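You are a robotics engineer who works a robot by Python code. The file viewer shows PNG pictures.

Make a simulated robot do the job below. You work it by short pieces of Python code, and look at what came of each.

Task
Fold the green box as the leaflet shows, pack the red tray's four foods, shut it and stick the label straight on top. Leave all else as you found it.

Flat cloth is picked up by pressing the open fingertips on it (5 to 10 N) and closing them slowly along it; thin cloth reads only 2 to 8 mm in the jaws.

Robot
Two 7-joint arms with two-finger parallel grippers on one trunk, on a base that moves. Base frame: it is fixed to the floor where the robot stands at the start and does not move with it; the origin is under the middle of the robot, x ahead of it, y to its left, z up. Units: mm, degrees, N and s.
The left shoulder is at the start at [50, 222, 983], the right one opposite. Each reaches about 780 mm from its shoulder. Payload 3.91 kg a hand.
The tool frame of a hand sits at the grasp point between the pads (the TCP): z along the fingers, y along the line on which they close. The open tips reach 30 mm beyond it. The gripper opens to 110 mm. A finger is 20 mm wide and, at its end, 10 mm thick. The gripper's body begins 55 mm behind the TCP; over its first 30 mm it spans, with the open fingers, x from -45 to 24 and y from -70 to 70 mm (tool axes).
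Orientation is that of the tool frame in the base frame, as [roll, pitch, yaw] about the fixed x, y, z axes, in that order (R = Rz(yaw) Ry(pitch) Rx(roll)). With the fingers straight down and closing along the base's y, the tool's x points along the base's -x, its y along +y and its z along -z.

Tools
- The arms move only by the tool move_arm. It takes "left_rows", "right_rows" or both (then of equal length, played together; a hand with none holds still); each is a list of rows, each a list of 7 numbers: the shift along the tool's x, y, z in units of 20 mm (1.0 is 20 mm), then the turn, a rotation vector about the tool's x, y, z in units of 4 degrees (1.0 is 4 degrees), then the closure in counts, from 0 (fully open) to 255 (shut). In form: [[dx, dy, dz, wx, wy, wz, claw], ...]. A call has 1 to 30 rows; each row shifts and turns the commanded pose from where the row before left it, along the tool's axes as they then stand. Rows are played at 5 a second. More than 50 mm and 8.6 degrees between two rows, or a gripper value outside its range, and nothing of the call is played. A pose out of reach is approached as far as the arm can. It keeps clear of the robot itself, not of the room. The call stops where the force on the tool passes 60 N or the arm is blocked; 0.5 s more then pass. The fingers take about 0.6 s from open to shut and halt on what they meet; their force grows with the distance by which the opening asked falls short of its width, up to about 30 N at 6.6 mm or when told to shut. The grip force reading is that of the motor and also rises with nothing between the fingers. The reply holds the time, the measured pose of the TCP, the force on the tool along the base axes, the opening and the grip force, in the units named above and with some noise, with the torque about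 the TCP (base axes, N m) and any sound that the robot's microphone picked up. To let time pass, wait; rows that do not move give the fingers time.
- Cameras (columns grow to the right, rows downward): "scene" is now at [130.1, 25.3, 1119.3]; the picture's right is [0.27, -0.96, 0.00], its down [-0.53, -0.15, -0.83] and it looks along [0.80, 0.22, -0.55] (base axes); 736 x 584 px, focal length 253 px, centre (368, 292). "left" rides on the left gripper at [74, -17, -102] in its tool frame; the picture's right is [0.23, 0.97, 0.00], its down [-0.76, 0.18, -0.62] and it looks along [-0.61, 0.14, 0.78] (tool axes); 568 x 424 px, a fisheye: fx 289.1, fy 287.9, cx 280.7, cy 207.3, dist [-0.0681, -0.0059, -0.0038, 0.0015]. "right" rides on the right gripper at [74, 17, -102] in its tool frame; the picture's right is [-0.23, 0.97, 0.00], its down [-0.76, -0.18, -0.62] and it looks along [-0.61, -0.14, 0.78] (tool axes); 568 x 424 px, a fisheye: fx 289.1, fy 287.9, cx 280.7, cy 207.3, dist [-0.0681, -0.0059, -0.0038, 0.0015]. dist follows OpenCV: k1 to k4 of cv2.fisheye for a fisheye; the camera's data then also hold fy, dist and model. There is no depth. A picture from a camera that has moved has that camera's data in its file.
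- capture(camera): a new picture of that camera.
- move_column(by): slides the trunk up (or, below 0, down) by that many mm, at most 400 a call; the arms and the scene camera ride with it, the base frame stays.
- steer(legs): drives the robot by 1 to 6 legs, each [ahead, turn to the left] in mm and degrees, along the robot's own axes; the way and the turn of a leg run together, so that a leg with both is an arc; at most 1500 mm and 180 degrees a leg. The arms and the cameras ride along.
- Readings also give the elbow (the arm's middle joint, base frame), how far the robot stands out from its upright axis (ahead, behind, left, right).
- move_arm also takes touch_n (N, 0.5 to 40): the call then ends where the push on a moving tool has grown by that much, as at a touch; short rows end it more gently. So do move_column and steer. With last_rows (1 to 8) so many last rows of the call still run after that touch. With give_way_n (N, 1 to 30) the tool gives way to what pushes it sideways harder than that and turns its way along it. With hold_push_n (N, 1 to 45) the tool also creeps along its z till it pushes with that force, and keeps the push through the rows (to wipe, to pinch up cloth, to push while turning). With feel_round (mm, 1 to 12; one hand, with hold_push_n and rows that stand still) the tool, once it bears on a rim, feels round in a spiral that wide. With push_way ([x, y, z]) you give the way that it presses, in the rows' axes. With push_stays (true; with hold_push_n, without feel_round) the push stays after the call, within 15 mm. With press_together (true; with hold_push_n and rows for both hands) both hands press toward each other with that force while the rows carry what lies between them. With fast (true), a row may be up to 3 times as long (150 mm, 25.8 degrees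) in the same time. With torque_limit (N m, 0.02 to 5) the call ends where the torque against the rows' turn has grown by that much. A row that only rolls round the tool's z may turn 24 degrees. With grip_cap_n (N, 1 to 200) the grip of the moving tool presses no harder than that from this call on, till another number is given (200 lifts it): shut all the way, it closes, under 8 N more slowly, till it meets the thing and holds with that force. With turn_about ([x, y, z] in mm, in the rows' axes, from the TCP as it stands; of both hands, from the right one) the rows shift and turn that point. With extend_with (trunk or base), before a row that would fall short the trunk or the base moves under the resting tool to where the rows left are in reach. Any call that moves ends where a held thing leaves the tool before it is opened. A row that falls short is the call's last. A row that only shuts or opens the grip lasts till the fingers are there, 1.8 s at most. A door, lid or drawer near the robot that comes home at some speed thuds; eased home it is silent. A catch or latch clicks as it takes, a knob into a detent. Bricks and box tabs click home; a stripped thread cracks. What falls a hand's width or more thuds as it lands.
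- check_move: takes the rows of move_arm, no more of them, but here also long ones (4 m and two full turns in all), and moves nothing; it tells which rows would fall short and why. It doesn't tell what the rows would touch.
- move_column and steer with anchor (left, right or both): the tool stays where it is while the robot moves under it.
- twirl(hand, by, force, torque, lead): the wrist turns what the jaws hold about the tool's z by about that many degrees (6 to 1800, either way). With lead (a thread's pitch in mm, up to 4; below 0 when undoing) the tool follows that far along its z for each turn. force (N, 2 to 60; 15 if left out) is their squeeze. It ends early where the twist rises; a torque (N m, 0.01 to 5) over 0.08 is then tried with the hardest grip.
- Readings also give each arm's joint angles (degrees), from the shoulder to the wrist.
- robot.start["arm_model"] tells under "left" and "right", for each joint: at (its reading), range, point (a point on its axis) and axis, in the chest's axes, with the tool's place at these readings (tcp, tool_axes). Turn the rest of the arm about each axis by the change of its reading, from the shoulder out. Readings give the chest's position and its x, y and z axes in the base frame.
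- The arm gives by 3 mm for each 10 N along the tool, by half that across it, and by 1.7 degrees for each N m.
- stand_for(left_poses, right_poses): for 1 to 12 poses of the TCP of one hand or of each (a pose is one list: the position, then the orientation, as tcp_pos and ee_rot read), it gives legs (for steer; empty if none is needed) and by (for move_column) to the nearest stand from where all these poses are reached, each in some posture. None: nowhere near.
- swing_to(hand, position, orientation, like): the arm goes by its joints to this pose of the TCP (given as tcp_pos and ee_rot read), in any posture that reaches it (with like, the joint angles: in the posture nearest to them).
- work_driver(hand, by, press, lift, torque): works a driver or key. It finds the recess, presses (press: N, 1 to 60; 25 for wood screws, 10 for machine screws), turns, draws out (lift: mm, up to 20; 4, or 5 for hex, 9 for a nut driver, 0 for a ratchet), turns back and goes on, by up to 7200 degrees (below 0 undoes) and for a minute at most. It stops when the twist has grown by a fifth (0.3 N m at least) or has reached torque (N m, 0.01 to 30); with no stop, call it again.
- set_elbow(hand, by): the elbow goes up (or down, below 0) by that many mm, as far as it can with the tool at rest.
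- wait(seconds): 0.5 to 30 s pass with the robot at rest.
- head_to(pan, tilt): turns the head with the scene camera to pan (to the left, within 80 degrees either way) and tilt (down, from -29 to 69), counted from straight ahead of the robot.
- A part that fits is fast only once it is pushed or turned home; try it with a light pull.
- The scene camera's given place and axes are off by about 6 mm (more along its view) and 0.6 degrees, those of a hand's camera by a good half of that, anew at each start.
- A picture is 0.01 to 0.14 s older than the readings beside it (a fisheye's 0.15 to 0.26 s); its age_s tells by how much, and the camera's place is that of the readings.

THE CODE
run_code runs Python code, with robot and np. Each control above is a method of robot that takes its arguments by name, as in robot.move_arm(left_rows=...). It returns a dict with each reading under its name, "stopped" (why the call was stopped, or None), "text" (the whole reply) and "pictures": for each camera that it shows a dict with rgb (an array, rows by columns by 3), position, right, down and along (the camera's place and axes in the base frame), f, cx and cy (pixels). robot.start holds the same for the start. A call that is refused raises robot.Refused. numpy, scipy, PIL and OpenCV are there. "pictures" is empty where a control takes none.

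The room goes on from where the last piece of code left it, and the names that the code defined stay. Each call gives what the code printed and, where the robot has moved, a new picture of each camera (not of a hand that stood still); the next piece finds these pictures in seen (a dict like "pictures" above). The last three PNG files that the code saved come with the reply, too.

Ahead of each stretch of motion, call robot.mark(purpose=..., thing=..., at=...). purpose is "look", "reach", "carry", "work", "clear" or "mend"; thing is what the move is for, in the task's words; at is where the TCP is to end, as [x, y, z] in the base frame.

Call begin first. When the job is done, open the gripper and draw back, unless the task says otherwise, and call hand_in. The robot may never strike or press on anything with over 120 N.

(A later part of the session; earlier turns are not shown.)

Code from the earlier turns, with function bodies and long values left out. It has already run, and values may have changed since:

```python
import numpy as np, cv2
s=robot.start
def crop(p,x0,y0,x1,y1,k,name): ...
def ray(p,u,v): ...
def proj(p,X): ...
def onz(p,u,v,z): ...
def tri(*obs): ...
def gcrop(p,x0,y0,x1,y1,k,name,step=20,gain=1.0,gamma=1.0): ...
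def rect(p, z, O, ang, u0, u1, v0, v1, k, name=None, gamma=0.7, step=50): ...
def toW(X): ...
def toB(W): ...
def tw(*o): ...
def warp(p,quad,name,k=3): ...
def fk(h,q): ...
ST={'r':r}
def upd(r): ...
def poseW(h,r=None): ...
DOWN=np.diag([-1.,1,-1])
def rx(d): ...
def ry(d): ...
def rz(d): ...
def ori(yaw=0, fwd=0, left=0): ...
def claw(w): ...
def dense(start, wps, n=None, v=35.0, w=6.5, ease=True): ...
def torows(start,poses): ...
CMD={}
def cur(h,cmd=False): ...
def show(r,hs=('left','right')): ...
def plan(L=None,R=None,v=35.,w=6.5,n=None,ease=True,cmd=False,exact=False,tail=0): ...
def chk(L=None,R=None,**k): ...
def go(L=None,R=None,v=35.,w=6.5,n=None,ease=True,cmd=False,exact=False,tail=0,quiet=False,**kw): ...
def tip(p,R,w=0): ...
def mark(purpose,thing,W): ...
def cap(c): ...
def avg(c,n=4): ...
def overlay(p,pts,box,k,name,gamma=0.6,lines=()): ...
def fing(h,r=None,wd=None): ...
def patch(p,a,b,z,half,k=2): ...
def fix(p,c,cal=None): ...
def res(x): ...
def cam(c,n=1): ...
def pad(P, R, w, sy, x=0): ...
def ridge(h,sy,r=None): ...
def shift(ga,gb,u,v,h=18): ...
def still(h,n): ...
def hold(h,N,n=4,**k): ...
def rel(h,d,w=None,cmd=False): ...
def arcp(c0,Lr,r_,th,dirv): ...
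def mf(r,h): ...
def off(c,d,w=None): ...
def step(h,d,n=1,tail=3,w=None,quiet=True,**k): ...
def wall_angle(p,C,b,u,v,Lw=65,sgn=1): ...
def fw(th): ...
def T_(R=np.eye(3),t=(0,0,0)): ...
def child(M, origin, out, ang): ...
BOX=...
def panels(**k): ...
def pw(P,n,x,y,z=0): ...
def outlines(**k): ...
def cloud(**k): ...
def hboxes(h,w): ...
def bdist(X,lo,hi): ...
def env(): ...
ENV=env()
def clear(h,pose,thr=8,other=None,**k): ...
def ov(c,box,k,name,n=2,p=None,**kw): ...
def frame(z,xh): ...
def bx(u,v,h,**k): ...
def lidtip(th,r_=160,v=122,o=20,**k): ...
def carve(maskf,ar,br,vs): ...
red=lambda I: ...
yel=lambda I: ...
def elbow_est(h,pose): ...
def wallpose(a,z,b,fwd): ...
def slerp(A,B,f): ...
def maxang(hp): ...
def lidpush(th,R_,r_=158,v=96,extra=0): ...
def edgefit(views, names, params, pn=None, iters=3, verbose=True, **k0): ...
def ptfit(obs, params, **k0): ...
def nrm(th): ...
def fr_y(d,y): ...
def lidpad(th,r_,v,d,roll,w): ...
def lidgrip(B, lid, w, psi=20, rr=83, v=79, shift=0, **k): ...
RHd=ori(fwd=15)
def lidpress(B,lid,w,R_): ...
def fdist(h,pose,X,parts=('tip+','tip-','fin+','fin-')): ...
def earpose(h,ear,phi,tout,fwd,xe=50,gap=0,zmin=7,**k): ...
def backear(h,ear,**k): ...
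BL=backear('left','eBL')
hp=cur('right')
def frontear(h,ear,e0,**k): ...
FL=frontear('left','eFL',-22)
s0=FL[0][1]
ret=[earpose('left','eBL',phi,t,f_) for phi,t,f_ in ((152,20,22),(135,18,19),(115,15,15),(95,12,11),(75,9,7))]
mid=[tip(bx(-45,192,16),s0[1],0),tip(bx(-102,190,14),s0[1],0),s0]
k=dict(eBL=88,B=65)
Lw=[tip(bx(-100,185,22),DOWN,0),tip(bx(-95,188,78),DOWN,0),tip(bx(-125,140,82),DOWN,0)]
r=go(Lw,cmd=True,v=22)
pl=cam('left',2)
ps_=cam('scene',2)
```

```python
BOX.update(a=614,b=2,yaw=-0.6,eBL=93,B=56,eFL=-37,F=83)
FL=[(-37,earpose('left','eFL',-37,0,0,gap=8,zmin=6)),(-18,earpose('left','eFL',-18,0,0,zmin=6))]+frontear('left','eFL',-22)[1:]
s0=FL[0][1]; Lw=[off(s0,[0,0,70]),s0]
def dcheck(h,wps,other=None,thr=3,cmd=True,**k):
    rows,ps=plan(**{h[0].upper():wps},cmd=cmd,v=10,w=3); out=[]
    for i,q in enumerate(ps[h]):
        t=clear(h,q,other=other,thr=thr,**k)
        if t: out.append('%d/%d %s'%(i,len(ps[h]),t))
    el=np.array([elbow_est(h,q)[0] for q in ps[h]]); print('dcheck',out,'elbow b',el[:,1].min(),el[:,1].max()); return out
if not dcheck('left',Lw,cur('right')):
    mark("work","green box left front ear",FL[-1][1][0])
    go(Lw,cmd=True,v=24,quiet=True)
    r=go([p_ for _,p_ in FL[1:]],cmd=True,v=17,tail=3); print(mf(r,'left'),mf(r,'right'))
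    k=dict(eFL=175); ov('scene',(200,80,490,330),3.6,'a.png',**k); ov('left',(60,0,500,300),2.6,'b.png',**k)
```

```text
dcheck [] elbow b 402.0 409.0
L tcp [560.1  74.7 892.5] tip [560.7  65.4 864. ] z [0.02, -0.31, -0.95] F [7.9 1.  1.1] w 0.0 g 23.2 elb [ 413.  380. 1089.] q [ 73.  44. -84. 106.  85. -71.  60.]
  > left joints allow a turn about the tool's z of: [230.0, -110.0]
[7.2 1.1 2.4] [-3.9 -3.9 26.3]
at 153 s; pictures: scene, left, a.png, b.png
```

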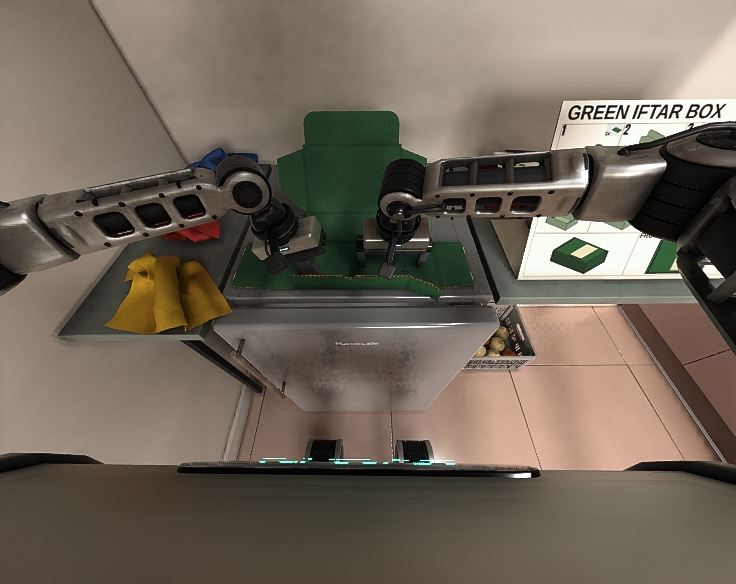

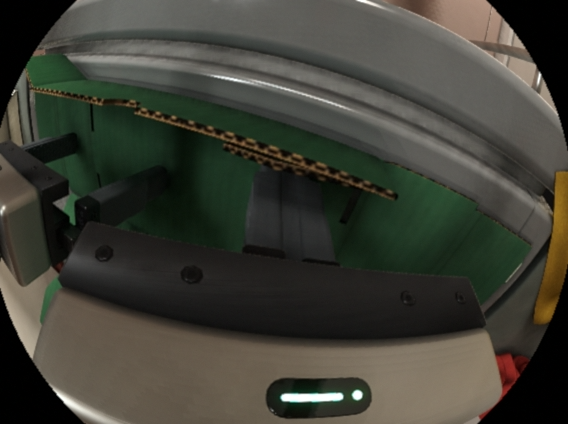

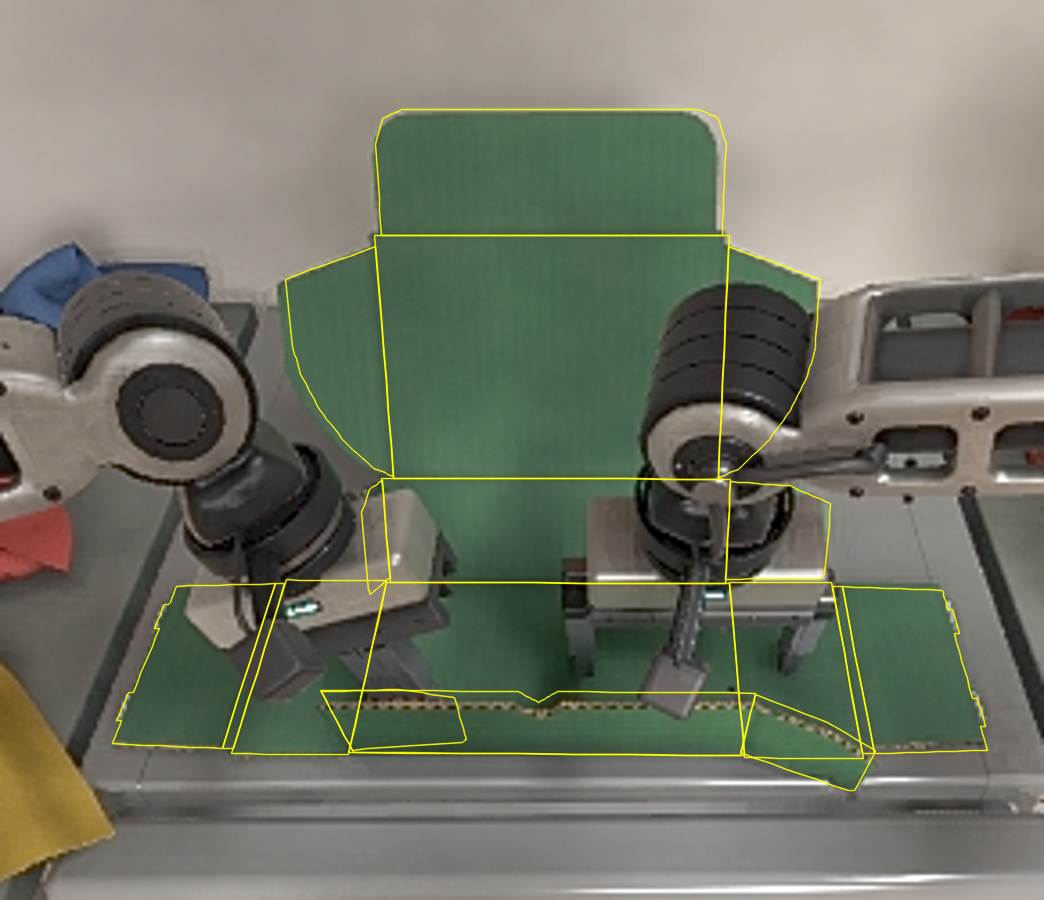

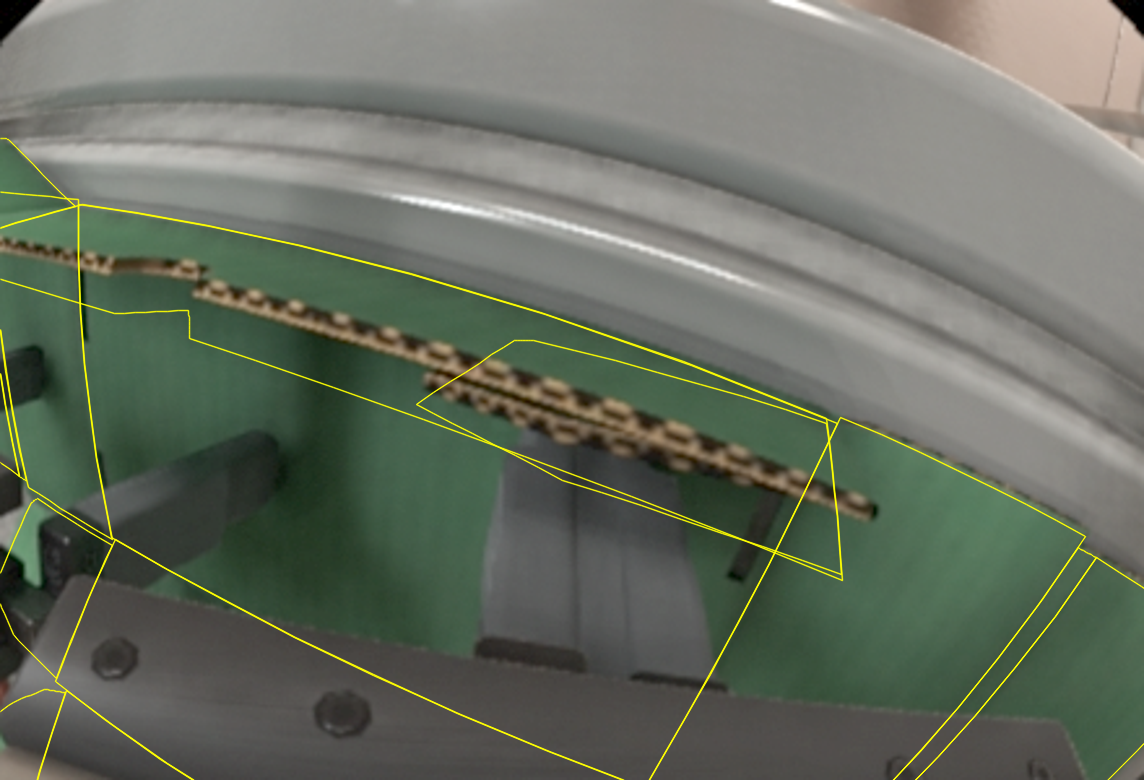

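```python
def armclear(h,pose,drop=45):
    E=elbow_est(h,pose)[0]-[0,0,drop]; W_=pose[0]-190*pose[1][:,2]; out=[]
    for n in ('leaflet','ycloth','rcloth','wall'):
        X=ENV[n]; t=np.clip((X-W_)@(E-W_)/((E-W_)@(E-W_)),0,1); d=(np.linalg.norm(X-(W_+t[:,None]*(E-W_)),axis=1)-(52+12*t)).min()
        if d<15: out.append('arm/%s %.0f'%(n,d))
    return '; '.join(out)
def dcheck(h,wps,other=None,thr=3,cmd=True,skip=(),**k):
    rows,ps=plan(**{h[0].upper():wps},cmd=cmd,v=10,w=3); out=[]
    for i,q in enumerate(ps[h]):
        t=[x for x in (clear(h,q,other=other,thr=thr,**k)+'; '+armclear(h,q)).split('; ') if x and not any(s_ in x for s_ in skip)]
        if t: out.append('%d/%d %s'%(i,len(ps[h]),'; '.join(t)))
    print('dcheck',h,out); return out
BOX.update(eFL=90,F=80)
BR=[(phi,earpose('right','eBR',phi,t,f_,xe=xe,gap=g,B=B_)) for phi,t,f_,xe,g,B_ in [(-4,30,15,55,9,56),(15,30,13,53,0,66),(35,30,12,52,0,72),(55,30,12,50,0,72),(75,29,13,50,0,70),(95,27,15,49,0,66),(115,24,17,49,0,64),(135,21,20,48,0,64),(152,20,22,47,0,64),(164,20,22,47,0,64),(174,20,22,47,0,64)]]
HL=tip(bx(0,82,1),rz(BOX['yaw'])@RHd,110)
for (phi,P_),B_ in zip(BR,(56,66,72,72,70,66,64,64,64,64,64)): print(phi,P_[0]+30*P_[1][:,2]-bx(0,0,0),armclear('right',P_),[x for x in clear('right',P_,other=HL,eBR=phi,B=B_,thr=6).split('; ') if not (x.startswith(('tip','fin')) and '/eBR' in x)])
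print(clear('left',HL))
```

```text
-4 [ 129.5 -160.9   15. ]  ['body/fr 1', 'wrist/leaflet 3']
15 [  90.4 -171.8   14.7]  ['wrist/leaflet 5']
35 [  58.3 -166.4   14.6]  []
55 [  38.3 -151.9   14.6]  []
75 [  26.3 -134.8   14.6]  []
95 [  23.5 -116.4   16.6]  []
115 [  24.5 -100.6   16.2]  []
135 [ 31.6 -84.1  14.4]  []
152 [ 42.4 -72.8  14.6]  []
164 [ 52.3 -66.7  14.6]  []
174 [ 60.8 -63.9  14.6]  ['tip-/B 5']
tip-/base -1; tip+/oL -1; tip+/table 0; tip-/table -0
at 153 s; pictures: none, as the robot has not moved
```

```python
import inspect
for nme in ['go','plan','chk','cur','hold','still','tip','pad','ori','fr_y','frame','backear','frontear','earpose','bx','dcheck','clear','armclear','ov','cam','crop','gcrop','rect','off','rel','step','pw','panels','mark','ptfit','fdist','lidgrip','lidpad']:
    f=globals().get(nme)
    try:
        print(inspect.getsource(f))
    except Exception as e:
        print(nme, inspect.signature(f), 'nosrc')
print(BOX)
print(CMD)
```

```text
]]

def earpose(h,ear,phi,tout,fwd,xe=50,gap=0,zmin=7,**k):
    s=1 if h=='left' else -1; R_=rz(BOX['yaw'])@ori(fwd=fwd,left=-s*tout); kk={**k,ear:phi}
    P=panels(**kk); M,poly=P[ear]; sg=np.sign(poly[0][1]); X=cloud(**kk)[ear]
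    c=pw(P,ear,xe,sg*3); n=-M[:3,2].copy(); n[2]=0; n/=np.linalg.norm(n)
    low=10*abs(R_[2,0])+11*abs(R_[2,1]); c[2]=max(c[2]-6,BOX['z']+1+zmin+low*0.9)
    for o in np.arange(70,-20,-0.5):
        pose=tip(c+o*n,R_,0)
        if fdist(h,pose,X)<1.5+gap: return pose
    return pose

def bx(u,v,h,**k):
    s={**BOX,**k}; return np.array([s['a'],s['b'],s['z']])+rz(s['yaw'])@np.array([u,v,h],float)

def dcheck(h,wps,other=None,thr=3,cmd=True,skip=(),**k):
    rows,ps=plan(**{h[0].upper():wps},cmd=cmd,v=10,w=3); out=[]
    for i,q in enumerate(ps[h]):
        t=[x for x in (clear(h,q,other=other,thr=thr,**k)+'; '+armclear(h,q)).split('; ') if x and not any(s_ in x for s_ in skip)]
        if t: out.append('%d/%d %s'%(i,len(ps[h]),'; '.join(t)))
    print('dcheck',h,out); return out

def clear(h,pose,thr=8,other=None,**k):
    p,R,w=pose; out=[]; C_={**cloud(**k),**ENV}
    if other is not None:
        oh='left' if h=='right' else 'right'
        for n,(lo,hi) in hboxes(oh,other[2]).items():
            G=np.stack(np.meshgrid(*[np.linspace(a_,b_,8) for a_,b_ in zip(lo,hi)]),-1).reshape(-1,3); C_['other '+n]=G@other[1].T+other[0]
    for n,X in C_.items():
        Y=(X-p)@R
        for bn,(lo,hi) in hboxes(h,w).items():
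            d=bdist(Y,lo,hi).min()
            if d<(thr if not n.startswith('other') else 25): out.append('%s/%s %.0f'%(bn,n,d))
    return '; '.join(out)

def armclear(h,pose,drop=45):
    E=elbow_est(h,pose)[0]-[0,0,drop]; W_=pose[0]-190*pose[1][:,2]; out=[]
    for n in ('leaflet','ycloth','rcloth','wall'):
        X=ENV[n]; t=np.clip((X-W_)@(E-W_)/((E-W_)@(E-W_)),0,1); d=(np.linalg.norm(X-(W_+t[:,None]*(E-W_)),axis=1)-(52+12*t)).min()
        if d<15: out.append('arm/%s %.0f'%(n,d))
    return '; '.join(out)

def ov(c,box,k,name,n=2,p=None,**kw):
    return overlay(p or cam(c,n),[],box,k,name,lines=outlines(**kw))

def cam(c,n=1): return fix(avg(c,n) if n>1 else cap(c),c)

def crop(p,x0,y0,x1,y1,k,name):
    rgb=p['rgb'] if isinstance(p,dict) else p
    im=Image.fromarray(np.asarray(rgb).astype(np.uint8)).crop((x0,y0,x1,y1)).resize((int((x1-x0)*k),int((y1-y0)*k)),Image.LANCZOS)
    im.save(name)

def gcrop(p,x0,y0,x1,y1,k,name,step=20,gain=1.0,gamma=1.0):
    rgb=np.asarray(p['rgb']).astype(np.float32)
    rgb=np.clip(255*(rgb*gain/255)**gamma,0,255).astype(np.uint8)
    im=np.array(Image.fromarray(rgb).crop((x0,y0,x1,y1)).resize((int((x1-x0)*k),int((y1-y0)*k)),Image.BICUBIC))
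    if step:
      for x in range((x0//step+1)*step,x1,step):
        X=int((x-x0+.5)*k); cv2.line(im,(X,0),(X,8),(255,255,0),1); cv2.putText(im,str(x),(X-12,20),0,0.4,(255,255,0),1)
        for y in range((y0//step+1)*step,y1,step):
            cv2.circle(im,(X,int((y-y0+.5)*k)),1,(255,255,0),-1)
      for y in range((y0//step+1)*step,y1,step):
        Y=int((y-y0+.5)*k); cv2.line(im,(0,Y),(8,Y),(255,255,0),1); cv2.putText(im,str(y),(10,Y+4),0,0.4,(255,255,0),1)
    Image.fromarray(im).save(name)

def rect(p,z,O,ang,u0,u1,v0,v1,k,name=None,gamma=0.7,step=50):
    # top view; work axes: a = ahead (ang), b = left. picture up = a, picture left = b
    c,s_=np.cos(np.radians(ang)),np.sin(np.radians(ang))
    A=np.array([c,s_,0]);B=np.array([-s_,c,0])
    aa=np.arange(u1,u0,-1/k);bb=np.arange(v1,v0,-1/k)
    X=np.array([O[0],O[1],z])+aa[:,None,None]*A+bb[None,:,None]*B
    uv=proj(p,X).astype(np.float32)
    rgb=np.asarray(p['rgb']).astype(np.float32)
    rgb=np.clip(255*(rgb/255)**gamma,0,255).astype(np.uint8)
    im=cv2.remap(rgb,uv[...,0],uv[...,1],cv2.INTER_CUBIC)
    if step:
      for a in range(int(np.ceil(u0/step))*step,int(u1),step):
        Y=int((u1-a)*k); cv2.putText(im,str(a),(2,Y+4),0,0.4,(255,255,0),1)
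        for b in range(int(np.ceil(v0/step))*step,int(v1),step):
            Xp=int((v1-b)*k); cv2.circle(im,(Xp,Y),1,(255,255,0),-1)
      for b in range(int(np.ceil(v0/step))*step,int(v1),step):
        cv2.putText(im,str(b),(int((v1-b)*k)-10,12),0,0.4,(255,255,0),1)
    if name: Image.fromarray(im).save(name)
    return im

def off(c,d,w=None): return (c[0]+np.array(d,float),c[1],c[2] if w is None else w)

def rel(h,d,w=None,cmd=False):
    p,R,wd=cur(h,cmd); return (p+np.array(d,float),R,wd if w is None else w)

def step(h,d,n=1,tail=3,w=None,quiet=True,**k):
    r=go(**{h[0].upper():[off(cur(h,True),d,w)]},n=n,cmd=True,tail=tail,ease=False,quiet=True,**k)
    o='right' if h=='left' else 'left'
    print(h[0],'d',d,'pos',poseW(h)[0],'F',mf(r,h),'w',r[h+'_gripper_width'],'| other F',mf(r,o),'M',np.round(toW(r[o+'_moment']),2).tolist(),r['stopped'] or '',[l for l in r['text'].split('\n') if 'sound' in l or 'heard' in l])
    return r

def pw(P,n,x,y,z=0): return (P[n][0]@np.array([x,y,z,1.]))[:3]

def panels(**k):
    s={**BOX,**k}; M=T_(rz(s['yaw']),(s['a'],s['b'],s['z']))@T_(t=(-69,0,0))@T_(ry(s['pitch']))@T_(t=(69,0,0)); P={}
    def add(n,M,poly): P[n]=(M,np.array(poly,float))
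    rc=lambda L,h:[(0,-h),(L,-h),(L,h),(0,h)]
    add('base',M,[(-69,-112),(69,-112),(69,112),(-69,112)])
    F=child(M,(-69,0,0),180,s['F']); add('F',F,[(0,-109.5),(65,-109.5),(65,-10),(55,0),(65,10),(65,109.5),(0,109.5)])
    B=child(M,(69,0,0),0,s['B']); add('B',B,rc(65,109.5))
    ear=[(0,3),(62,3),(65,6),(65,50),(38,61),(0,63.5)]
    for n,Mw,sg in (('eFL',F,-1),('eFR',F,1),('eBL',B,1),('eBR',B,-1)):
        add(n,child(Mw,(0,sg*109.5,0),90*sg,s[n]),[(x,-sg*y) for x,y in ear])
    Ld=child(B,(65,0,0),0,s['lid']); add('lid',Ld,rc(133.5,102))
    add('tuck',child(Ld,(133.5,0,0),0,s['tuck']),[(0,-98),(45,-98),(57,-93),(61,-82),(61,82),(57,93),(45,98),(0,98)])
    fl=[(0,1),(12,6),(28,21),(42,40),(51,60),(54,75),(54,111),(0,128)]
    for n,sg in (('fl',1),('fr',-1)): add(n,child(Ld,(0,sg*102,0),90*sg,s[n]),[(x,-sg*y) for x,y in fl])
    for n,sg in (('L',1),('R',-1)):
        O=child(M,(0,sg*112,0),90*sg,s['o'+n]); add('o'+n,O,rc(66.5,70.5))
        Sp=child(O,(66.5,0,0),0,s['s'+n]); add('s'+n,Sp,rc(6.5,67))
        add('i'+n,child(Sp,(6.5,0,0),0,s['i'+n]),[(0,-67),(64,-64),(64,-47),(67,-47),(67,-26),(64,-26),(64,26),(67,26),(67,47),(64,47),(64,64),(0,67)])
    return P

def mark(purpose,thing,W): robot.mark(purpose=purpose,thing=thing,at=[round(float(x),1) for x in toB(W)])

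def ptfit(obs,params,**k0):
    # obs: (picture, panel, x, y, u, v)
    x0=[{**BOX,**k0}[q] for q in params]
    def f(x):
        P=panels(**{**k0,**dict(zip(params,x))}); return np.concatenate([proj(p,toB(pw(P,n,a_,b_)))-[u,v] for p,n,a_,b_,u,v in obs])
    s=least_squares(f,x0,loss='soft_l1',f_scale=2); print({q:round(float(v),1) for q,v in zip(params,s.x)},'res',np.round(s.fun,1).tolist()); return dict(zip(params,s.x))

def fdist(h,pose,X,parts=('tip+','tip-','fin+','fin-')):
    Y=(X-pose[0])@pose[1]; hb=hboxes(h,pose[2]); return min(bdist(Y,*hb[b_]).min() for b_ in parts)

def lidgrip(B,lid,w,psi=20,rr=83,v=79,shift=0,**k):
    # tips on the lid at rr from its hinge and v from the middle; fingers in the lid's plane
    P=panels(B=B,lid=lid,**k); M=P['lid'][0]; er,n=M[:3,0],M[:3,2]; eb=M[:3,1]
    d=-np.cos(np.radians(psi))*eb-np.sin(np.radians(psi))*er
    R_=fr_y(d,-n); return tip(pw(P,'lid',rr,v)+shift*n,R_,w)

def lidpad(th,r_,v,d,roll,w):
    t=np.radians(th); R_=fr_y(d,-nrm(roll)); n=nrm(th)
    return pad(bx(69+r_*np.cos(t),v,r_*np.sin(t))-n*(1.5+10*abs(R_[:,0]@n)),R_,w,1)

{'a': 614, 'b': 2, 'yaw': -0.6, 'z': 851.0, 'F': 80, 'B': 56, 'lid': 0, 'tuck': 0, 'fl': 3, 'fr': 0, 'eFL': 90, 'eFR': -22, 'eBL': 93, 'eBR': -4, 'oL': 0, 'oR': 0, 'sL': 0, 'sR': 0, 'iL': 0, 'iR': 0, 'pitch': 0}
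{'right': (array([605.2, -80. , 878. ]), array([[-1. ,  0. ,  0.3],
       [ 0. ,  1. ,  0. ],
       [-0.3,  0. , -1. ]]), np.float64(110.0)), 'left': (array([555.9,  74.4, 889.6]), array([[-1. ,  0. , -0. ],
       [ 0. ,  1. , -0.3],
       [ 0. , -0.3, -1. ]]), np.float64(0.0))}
at 153 s; pictures: none, as the robot has not moved
```

```python
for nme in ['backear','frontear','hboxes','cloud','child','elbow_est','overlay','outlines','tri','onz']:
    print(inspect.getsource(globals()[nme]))
print([ (np.round(p[0],1).tolist(),p[2]) for p in BR])
print({k:v.shape for k,v in ENV.items()})
s=cam('scene',3); crop(s,200,120,560,400,3,'s.png')
l=cam('left',2); crop(l,0,0,568,424,1.6,'l.png')
r_=cam('right',2); crop(r_,0,0,568,424,1.6,'r.png')
```

```text
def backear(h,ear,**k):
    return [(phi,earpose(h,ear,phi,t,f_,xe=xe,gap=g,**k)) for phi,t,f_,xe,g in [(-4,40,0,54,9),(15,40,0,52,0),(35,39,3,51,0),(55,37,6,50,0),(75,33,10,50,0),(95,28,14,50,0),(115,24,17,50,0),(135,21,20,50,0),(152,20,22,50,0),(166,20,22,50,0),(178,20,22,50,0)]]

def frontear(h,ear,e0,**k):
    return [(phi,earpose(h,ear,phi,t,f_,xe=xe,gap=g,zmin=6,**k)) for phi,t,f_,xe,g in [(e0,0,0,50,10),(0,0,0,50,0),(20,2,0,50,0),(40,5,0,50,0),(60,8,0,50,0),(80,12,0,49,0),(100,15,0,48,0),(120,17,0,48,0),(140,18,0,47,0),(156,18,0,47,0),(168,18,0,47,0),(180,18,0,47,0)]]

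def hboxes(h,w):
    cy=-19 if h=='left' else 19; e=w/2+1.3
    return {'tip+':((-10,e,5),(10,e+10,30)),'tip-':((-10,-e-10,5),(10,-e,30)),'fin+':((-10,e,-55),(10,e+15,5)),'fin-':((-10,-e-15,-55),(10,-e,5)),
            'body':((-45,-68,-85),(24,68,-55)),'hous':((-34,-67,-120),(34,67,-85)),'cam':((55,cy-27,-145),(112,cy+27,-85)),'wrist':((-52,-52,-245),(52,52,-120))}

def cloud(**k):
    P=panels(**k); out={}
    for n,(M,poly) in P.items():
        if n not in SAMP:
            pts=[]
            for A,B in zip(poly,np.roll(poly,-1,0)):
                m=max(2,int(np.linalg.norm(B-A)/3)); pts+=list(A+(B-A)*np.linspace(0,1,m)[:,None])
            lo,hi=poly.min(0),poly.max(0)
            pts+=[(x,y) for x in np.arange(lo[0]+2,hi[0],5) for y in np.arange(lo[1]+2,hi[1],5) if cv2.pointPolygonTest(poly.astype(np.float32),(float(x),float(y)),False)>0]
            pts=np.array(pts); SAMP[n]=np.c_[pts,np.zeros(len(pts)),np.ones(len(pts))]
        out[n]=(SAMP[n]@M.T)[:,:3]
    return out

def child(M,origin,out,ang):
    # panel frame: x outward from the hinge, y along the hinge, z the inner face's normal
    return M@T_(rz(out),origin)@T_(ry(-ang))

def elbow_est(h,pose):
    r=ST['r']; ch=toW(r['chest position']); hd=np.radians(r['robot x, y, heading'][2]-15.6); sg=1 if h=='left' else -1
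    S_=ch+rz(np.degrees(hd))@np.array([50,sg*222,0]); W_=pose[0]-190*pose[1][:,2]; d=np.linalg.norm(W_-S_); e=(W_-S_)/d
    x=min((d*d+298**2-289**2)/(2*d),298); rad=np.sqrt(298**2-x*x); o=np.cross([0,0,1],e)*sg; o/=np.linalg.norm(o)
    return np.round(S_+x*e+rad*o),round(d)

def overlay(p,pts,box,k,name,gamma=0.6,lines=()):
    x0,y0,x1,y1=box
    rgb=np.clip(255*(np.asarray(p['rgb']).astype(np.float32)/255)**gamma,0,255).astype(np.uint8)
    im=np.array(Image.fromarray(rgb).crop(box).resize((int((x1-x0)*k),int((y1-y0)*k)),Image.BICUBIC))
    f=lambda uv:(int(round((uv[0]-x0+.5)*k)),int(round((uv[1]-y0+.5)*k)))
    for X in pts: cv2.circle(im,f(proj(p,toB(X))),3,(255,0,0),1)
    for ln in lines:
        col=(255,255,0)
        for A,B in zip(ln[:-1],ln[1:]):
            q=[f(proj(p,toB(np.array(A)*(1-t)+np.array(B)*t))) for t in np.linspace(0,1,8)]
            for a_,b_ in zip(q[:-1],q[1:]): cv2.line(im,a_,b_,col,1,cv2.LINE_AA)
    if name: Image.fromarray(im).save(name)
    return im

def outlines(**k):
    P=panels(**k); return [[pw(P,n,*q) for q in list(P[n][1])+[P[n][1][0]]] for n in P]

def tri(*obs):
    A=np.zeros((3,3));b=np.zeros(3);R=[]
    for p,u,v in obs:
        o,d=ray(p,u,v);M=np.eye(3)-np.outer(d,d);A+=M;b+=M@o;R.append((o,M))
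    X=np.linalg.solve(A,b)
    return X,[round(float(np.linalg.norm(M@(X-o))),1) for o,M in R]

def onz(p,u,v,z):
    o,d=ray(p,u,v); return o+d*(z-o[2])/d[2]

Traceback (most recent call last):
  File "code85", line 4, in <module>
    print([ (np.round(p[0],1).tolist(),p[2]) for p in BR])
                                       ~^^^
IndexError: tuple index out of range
at 153 s; pictures: none, as the robot has not moved
```

```python
print([ (ph,np.round(p[0],1).tolist(),p[2]) for ph,p in BR])
print({k:v.shape for k,v in ENV.items()})
s=cam('scene',3); crop(s,200,120,560,400,3,'s.png')
l=cam('left',2); crop(l,0,0,568,424,1.6,'l.png')
r_=cam('right',2); crop(r_,0,0,568,424,1.6,'r.png')
print(ST['r']['text'])
```

```text
[(-4, [735.6, -173.3, 891.1], 0), (15, [697.5, -184.3, 891.0], 0), (35, [666.0, -179.0, 891.0], 0), (55, [645.9, -164.5, 891.0], 0), (75, [633.4, -146.9, 891.1], 0), (95, [629.6, -127.5, 893.4], 0), (115, [629.6, -110.2, 893.4], 0), (135, [635.2, -92.1, 891.7], 0), (152, [645.1, -80.2, 891.7], 0), (164, [654.9, -74.1, 891.7], 0), (174, [663.4, -71.3, 891.7], 0)]
{'leaflet': (1800, 3), 'table': (7700, 3), 'door': (560, 3), 'wall': (750, 3), 'ycloth': (350, 3), 'rcloth': (300, 3)}
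time_s: 153.1
left_tcp_pos: [519.4, 222.6, 892.5]
left_ee_rot: [-161.9, 1.2, -164.8]
left_wrist_force: [7.3, 3.1, 1.1]
left_mean force: [6.59, 2.99, 2.35]
left_moment: [0.05, -0.2, 0.08]
left_gripper_width: 0.0
left_finger_force: 23.2
left_joint angles: [73.3, 43.5, -84.3, 106.0, 84.7, -71.4, 60.4]
left_elbow: [295.7, 476.6, 1088.8]
right_tcp_pos: [603.2, 83.6, 885.4]
right_ee_rot: [179.9, 15.4, -163.9]
right_wrist_force: [-3.4, -4.2, 24.7]
right_mean force: [-2.73, -4.82, 26.26]
right_still pressing with: 25
right_moment: [-0.28, 0.11, 0.09]
right_gripper_width: 108.8
right_finger_force: 0.1
right_joint angles: [85.1, 22.1, -100.3, 97.2, -111.4, 75.1, -101.1]
right_elbow: [543.9, -209.3, 1124.7]
left joints allow a turn about the tool's z of: [230.0, -110.0]
trunk travel left (down, up): [-393.0, 89.0]
robot x, y, heading: [137.2, 4.5, 15.4]
stands out: [496.0, 293.0, 475.0, 376.0]
chest position: [137.4, 5.4, 1154.1]
chest axes: [[0.9645, 0.2642, 0.0017], [-0.2642, 0.9645, 0.0], [-0.0017, -0.0004, 1.0]]
head pan, tilt: [0.0, 54.9]
at 153 s; pictures: s.png, l.png, r.png
```

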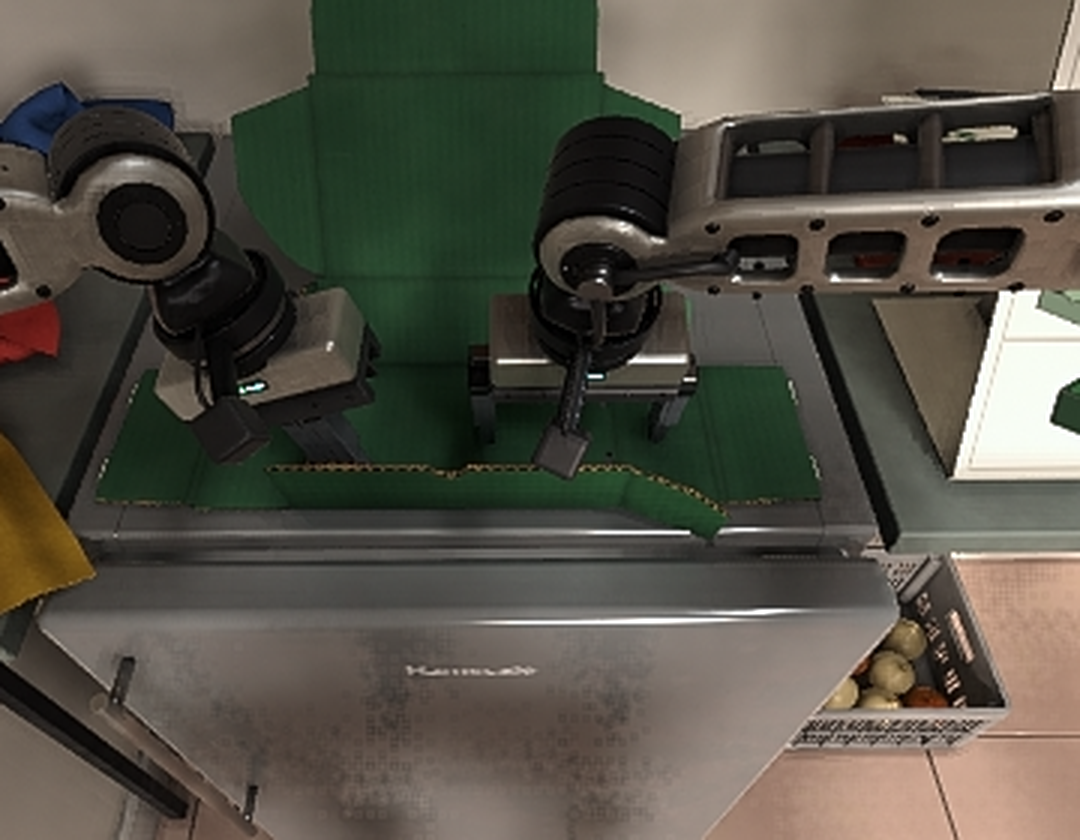

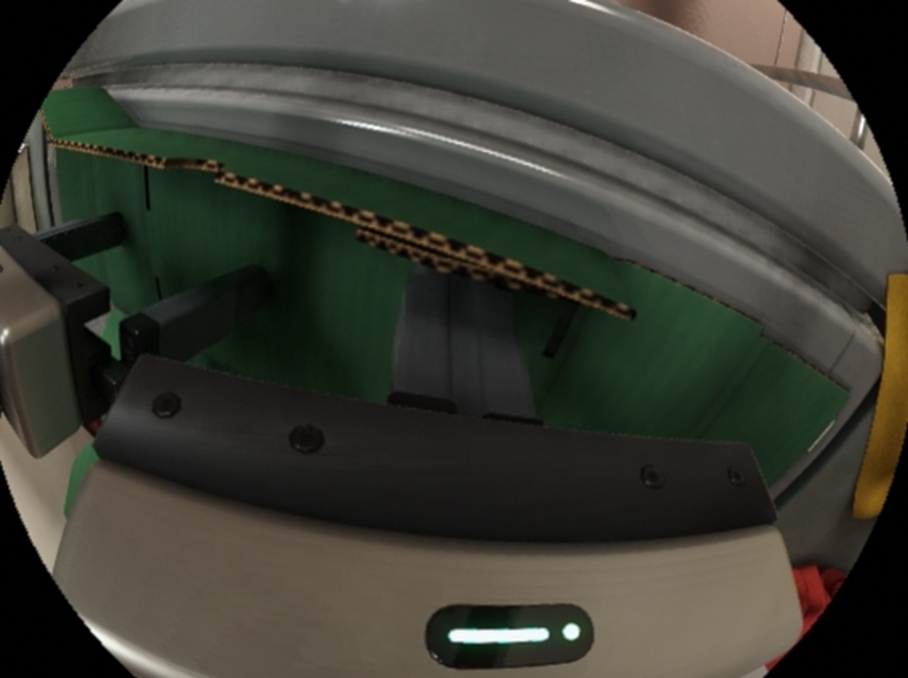

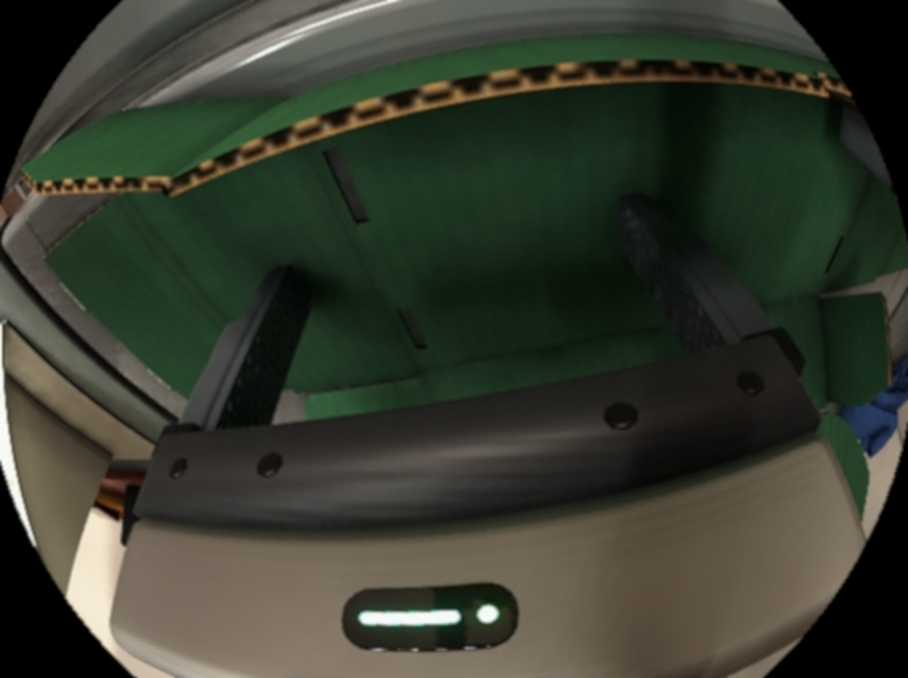

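```python
BOX['F']=78
FEl=dict(frontear('left','eFL',-5))
HL=tip(bx(0,82,1),rz(BOX['yaw'])@RHd,110)
wp=[off(FEl[156],[0,0,2]),off(FEl[120],[0,0,12]),off(FEl[100],[0,2,30]),off(FEl[80],[0,2,66]),off(HL,[-4,12,78],60),off(HL,[0,0,66],110),off(HL,[0,0,8])]
for p in wp: print(np.round(p[0]+30*p[1][:,2]),p[2])
dcheck('left',wp,other=cur('right'),skip=('eFL',))
chk(L=wp,cmd=True)
```

```text
[576.  74. 863.] 0
[593. 100. 873.] 0
[594. 118. 891.] 0
[590. 137. 926.] 0
[611.  96. 930.] 60
[615.  84. 918.] 110
[615.  84. 860.] 110
dcheck left ['20/27 fin-/other fin+ 23', '21/27 fin-/other fin+ 23', '22/27 fin-/other fin+ 23', '23/27 fin-/other fin+ 23', '24/27 fin-/other fin+ 23', '25/27 fin-/other fin+ 23', '26/27 fin-/other fin+ 23']
check(11): every row is in reach
at 153 s; pictures: scene
```

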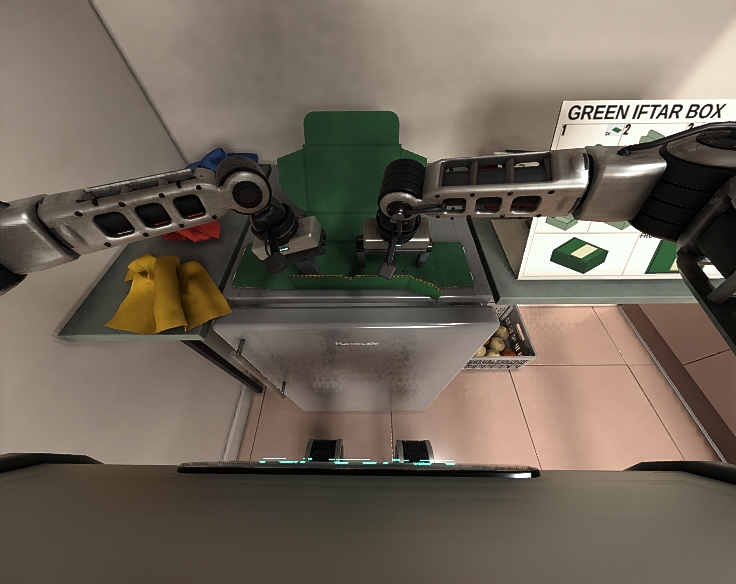

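```python
mark('reach','green box (hold its base)',HL[0])
r=go(L=wp,cmd=True,v=28)
hold('left',25,4,push_way=list(map(float,RHd.T@[0,0,-1])))
s=cam('scene',3); l=cam('left',2); r_=cam('right',2)
ov('scene',(200,90,560,340),3,'s.png',p=s); ov('left',(0,0,568,424),1.6,'l.png',p=l); ov('right',(0,0,568,424),1.6,'r.png',p=r_)
```

```text
L tcp [607.2  83.7 892. ] tip [615.   83.5 863. ] z [0.26, -0.01, -0.97] F [-0.1  0.4 -0.6] w 110.2 g 0.0 elb [ 439.  343. 1112.] q [ 80.  35. -93. 103.  66. -78.  71.]
  > left joints allow a turn about the tool's z of: [250.0, -140.0]
L tcp [607.6  83.5 884. ] tip [615.7  83.3 855.1] z [0.27, -0.01, -0.96] F [-3.7  2.8 22.7] w 110.2 g 0.1 elb [ 439.  341. 1102.] q [ 79.  35. -93. 103.  65. -78.  71.]
  > left joints allow a turn about the tool's z of: [250.0, -160.0]
at 157 s; pictures: scene, left, s.png, l.png, r.png
```

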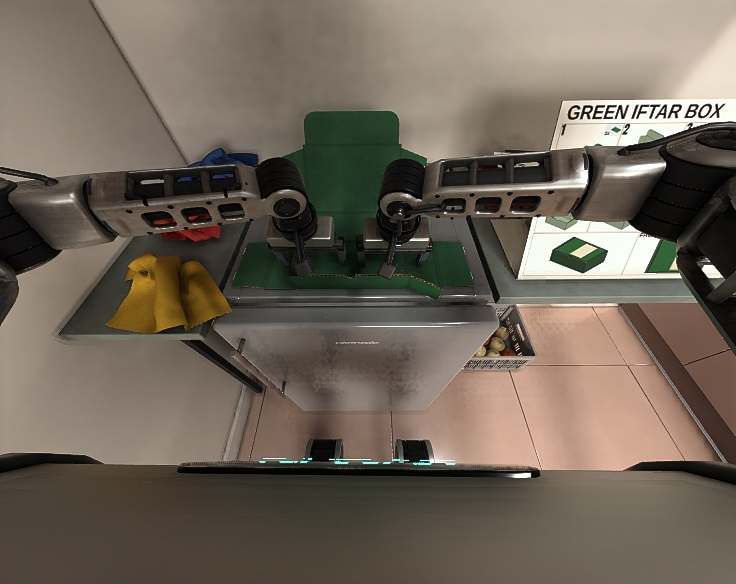

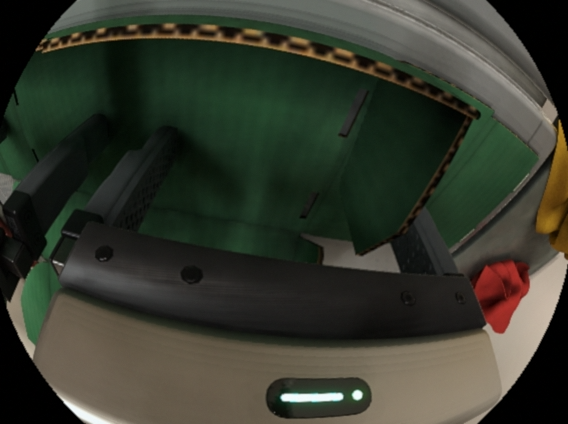

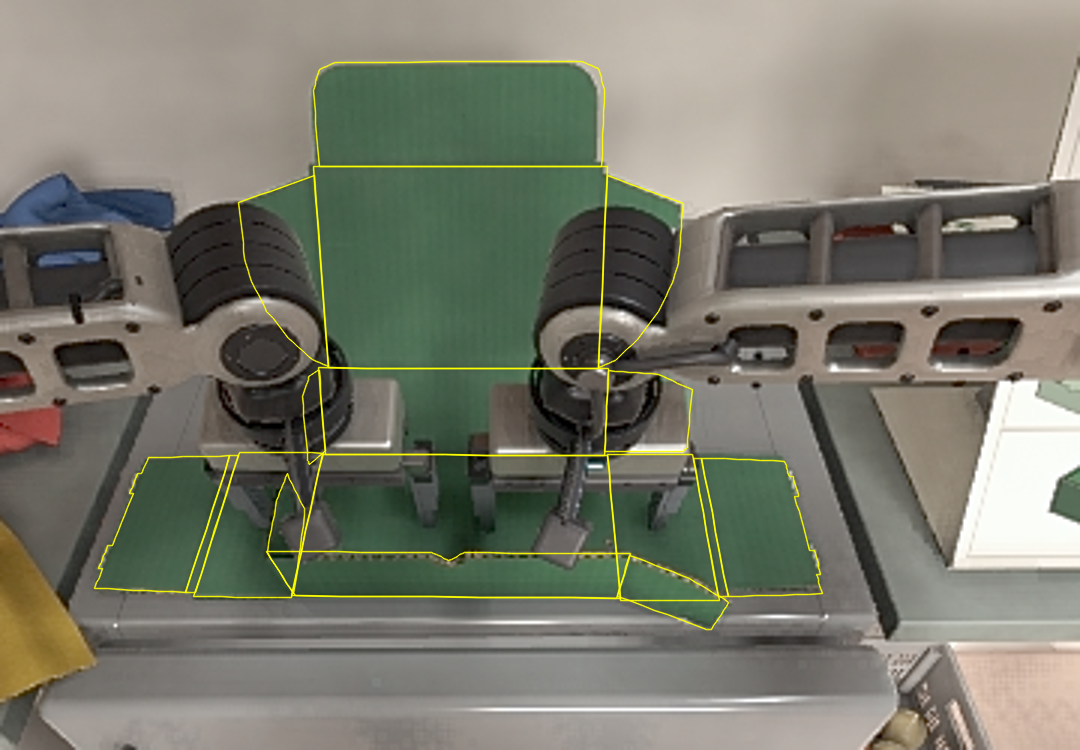

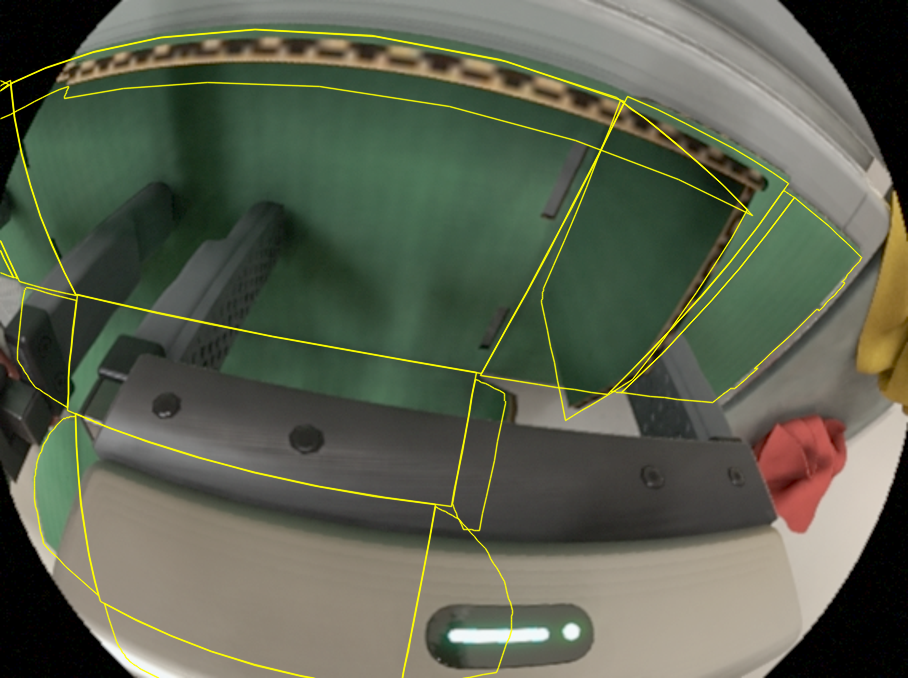

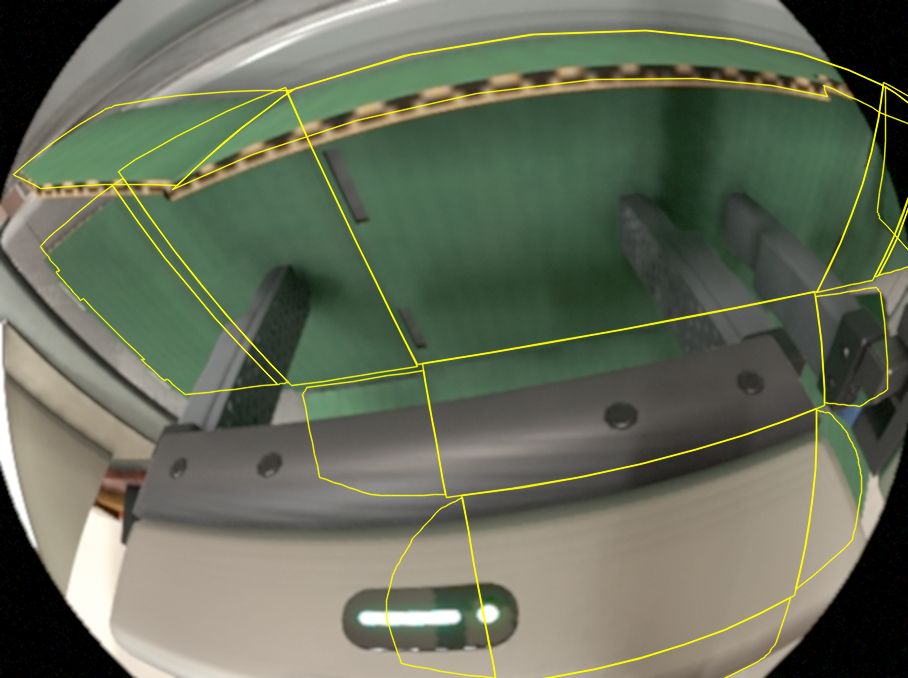

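```python
BOX['F']=76.5; BOX['eFL']=91
oth=cur('left')
for t in (25,30,34,38):
  for f_ in (-12,-6,0,6):
    for phi,xe,g in ((-4,54,9),(15,52,0)):
        q=earpose('right','eBR',phi,t,f_,xe=xe,gap=g)
        print(t,f_,phi,np.round(q[0]+30*q[1][:,2]),clear('right',q,thr=12,other=oth,eBR=phi),'|',armclear('right',q),elbow_est('right',q)[1])
```

```text
25 -12 -4 [ 731. -159.  865.] tip+/eBR 11; fin+/eBR 10; body/fr -14; hous/fr -8; tip-/table 9 |  602
25 -12 15 [ 701. -168.  865.] tip+/eBR 5; fin+/eBR 1; body/fr -7; hous/fr 12; tip-/table 9 |  573
25 -6 -4 [ 733. -159.  864.] tip+/eBR 11; fin+/eBR 10; body/fr -15; hous/fr -3; tip-/table 9 |  582
25 -6 15 [ 704. -169.  864.] tip+/eBR 6; fin+/eBR 1; body/fr -1; tip-/table 9 | arm/leaflet 15 553
25 0 -4 [ 736. -158.  863.] fin+/eBR 10; body/fr -15; hous/fr 5; tip-/table 9 |  562
25 0 15 [ 706. -170.  863.] tip+/eBR 7; fin+/eBR 1; body/fr 5; wrist/leaflet 12; tip-/table 9 |  532
25 6 -4 [ 739. -158.  864.] fin+/eBR 10; body/fr -9; tip-/table 9 |  542
25 6 15 [ 710. -171.  864.] tip+/eBR 8; fin+/eBR 1; wrist/leaflet 9; tip-/table 9 |  514
30 -12 -4 [ 730. -159.  866.] tip+/eBR 10; fin+/eBR 10; body/fr -11; hous/fr 0; tip-/table 9 |  603
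30 -12 15 [ 700. -168.  866.] tip+/eBR 5; fin+/eBR 1; body/fr -4; wrist/leaflet -5; tip-/table 9 | arm/leaflet 4 573
30 -6 -4 [ 733. -159.  865.] tip+/eBR 11; fin+/eBR 10; body/fr -10; hous/fr 1; wrist/leaflet 3; tip-/table 9 |  583
30 -6 15 [ 703. -169.  865.] tip+/eBR 6; fin+/eBR 1; body/fr 1; wrist/leaflet -3; tip-/table 9 | arm/leaflet 0 553
30 0 -4 [ 736. -158.  864.] tip+/eBR 11; fin+/eBR 10; body/fr -10; hous/fr 9; wrist/leaflet 5; tip-/table 9 | arm/leaflet 9 563
30 0 15 [ 706. -170.  864.] tip+/eBR 6; fin+/eBR 1; body/fr 9; wrist/leaflet -4; tip-/table 9 | arm/leaflet 3 533
30 6 -4 [ 739. -158.  865.] tip+/eBR 12; fin+/eBR 10; body/fr -7; wrist/leaflet 6; tip-/table 9 | arm/leaflet 10 543
30 6 15 [ 708. -170.  865.] tip+/eBR 6; fin+/eBR 1; wrist/leaflet -5; tip-/table 9 | arm/leaflet 10 513
34 -12 -4 [ 730. -159.  866.] tip+/eBR 10; fin+/eBR 10; body/fr -5; hous/fr 8; tip-/table 9 | arm/leaflet 14 604
34 -12 15 [ 700. -168.  866.] tip+/eBR 5; fin+/eBR 1; body/fr -1; wrist/leaflet -7; tip-/table 9 | arm/leaflet -7 575
34 -6 -4 [ 733. -159.  865.] tip+/eBR 11; fin+/eBR 10; body/fr -5; hous/fr 10; wrist/leaflet -2; tip-/table 9 | arm/leaflet 5 584
34 -6 15 [ 702. -168.  865.] tip+/eBR 5; fin+/eBR 1; body/fr 5; wrist/leaflet -14; tip-/table 9 | arm/leaflet -11 554
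34 0 -4 [ 736. -158.  865.] tip+/eBR 11; fin+/eBR 10; body/fr -3; wrist/leaflet -6; tip-/table 9 | arm/leaflet -3 564
34 0 15 [ 704. -169.  865.] tip+/eBR 6; fin+/eBR 1; wrist/leaflet -15; tip-/table 9 | arm/leaflet -8 534
34 6 -4 [ 738. -158.  865.] tip+/eBR 11; fin+/eBR 10; body/fr -3; wrist/leaflet -5; tip-/table 8 | arm/leaflet -1 544
34 6 15 [ 706. -170.  865.] tip+/eBR 5; fin+/eBR 1; wrist/leaflet -15; tip-/table 9 | arm/leaflet -2 514
38 -12 -4 [ 730. -159.  867.] tip+/eBR 10; fin+/eBR 11; body/fr 0; tip-/table 8 | arm/leaflet 3 606
38 -12 15 [ 699. -167.  867.] tip+/eBR 5; fin+/eBR 1; body/fr 4; wrist/leaflet -7; tip-/table 9 | arm/leaflet -17 576
38 -6 -4 [ 733. -159.  866.] tip+/eBR 11; fin+/eBR 10; body/fr 0; wrist/leaflet -1; tip-/table 8 | arm/leaflet -2 586
38 -6 15 [ 700. -168.  866.] tip+/eBR 4; fin+/eBR 1; body/fr 11; tip-/oR 11; wrist/leaflet -21; tip-/table 9 | arm/leaflet -21 555
38 0 -4 [ 735. -158.  865.] tip+/eBR 11; fin+/eBR 10; body/fr 2; wrist/leaflet -12; tip-/table 8 | arm/leaflet -14 566
38 0 15 [ 703. -169.  865.] tip+/eBR 5; fin+/eBR 1; wrist/leaflet -24; tip-/table 9 | arm/leaflet -19 535
38 6 -4 [ 738. -158.  866.] tip+/eBR 11; fin+/eBR 10; body/fr 4; wrist/leaflet -15; tip-/table 8 | arm/leaflet -12 547
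38 6 15 [ 705. -169.  866.] tip+/eBR 5; fin+/eBR 1; wrist/leaflet -25; tip-/table 9 | arm/leaflet -13 515
at 157 s; pictures: none, as the robot has not moved
```

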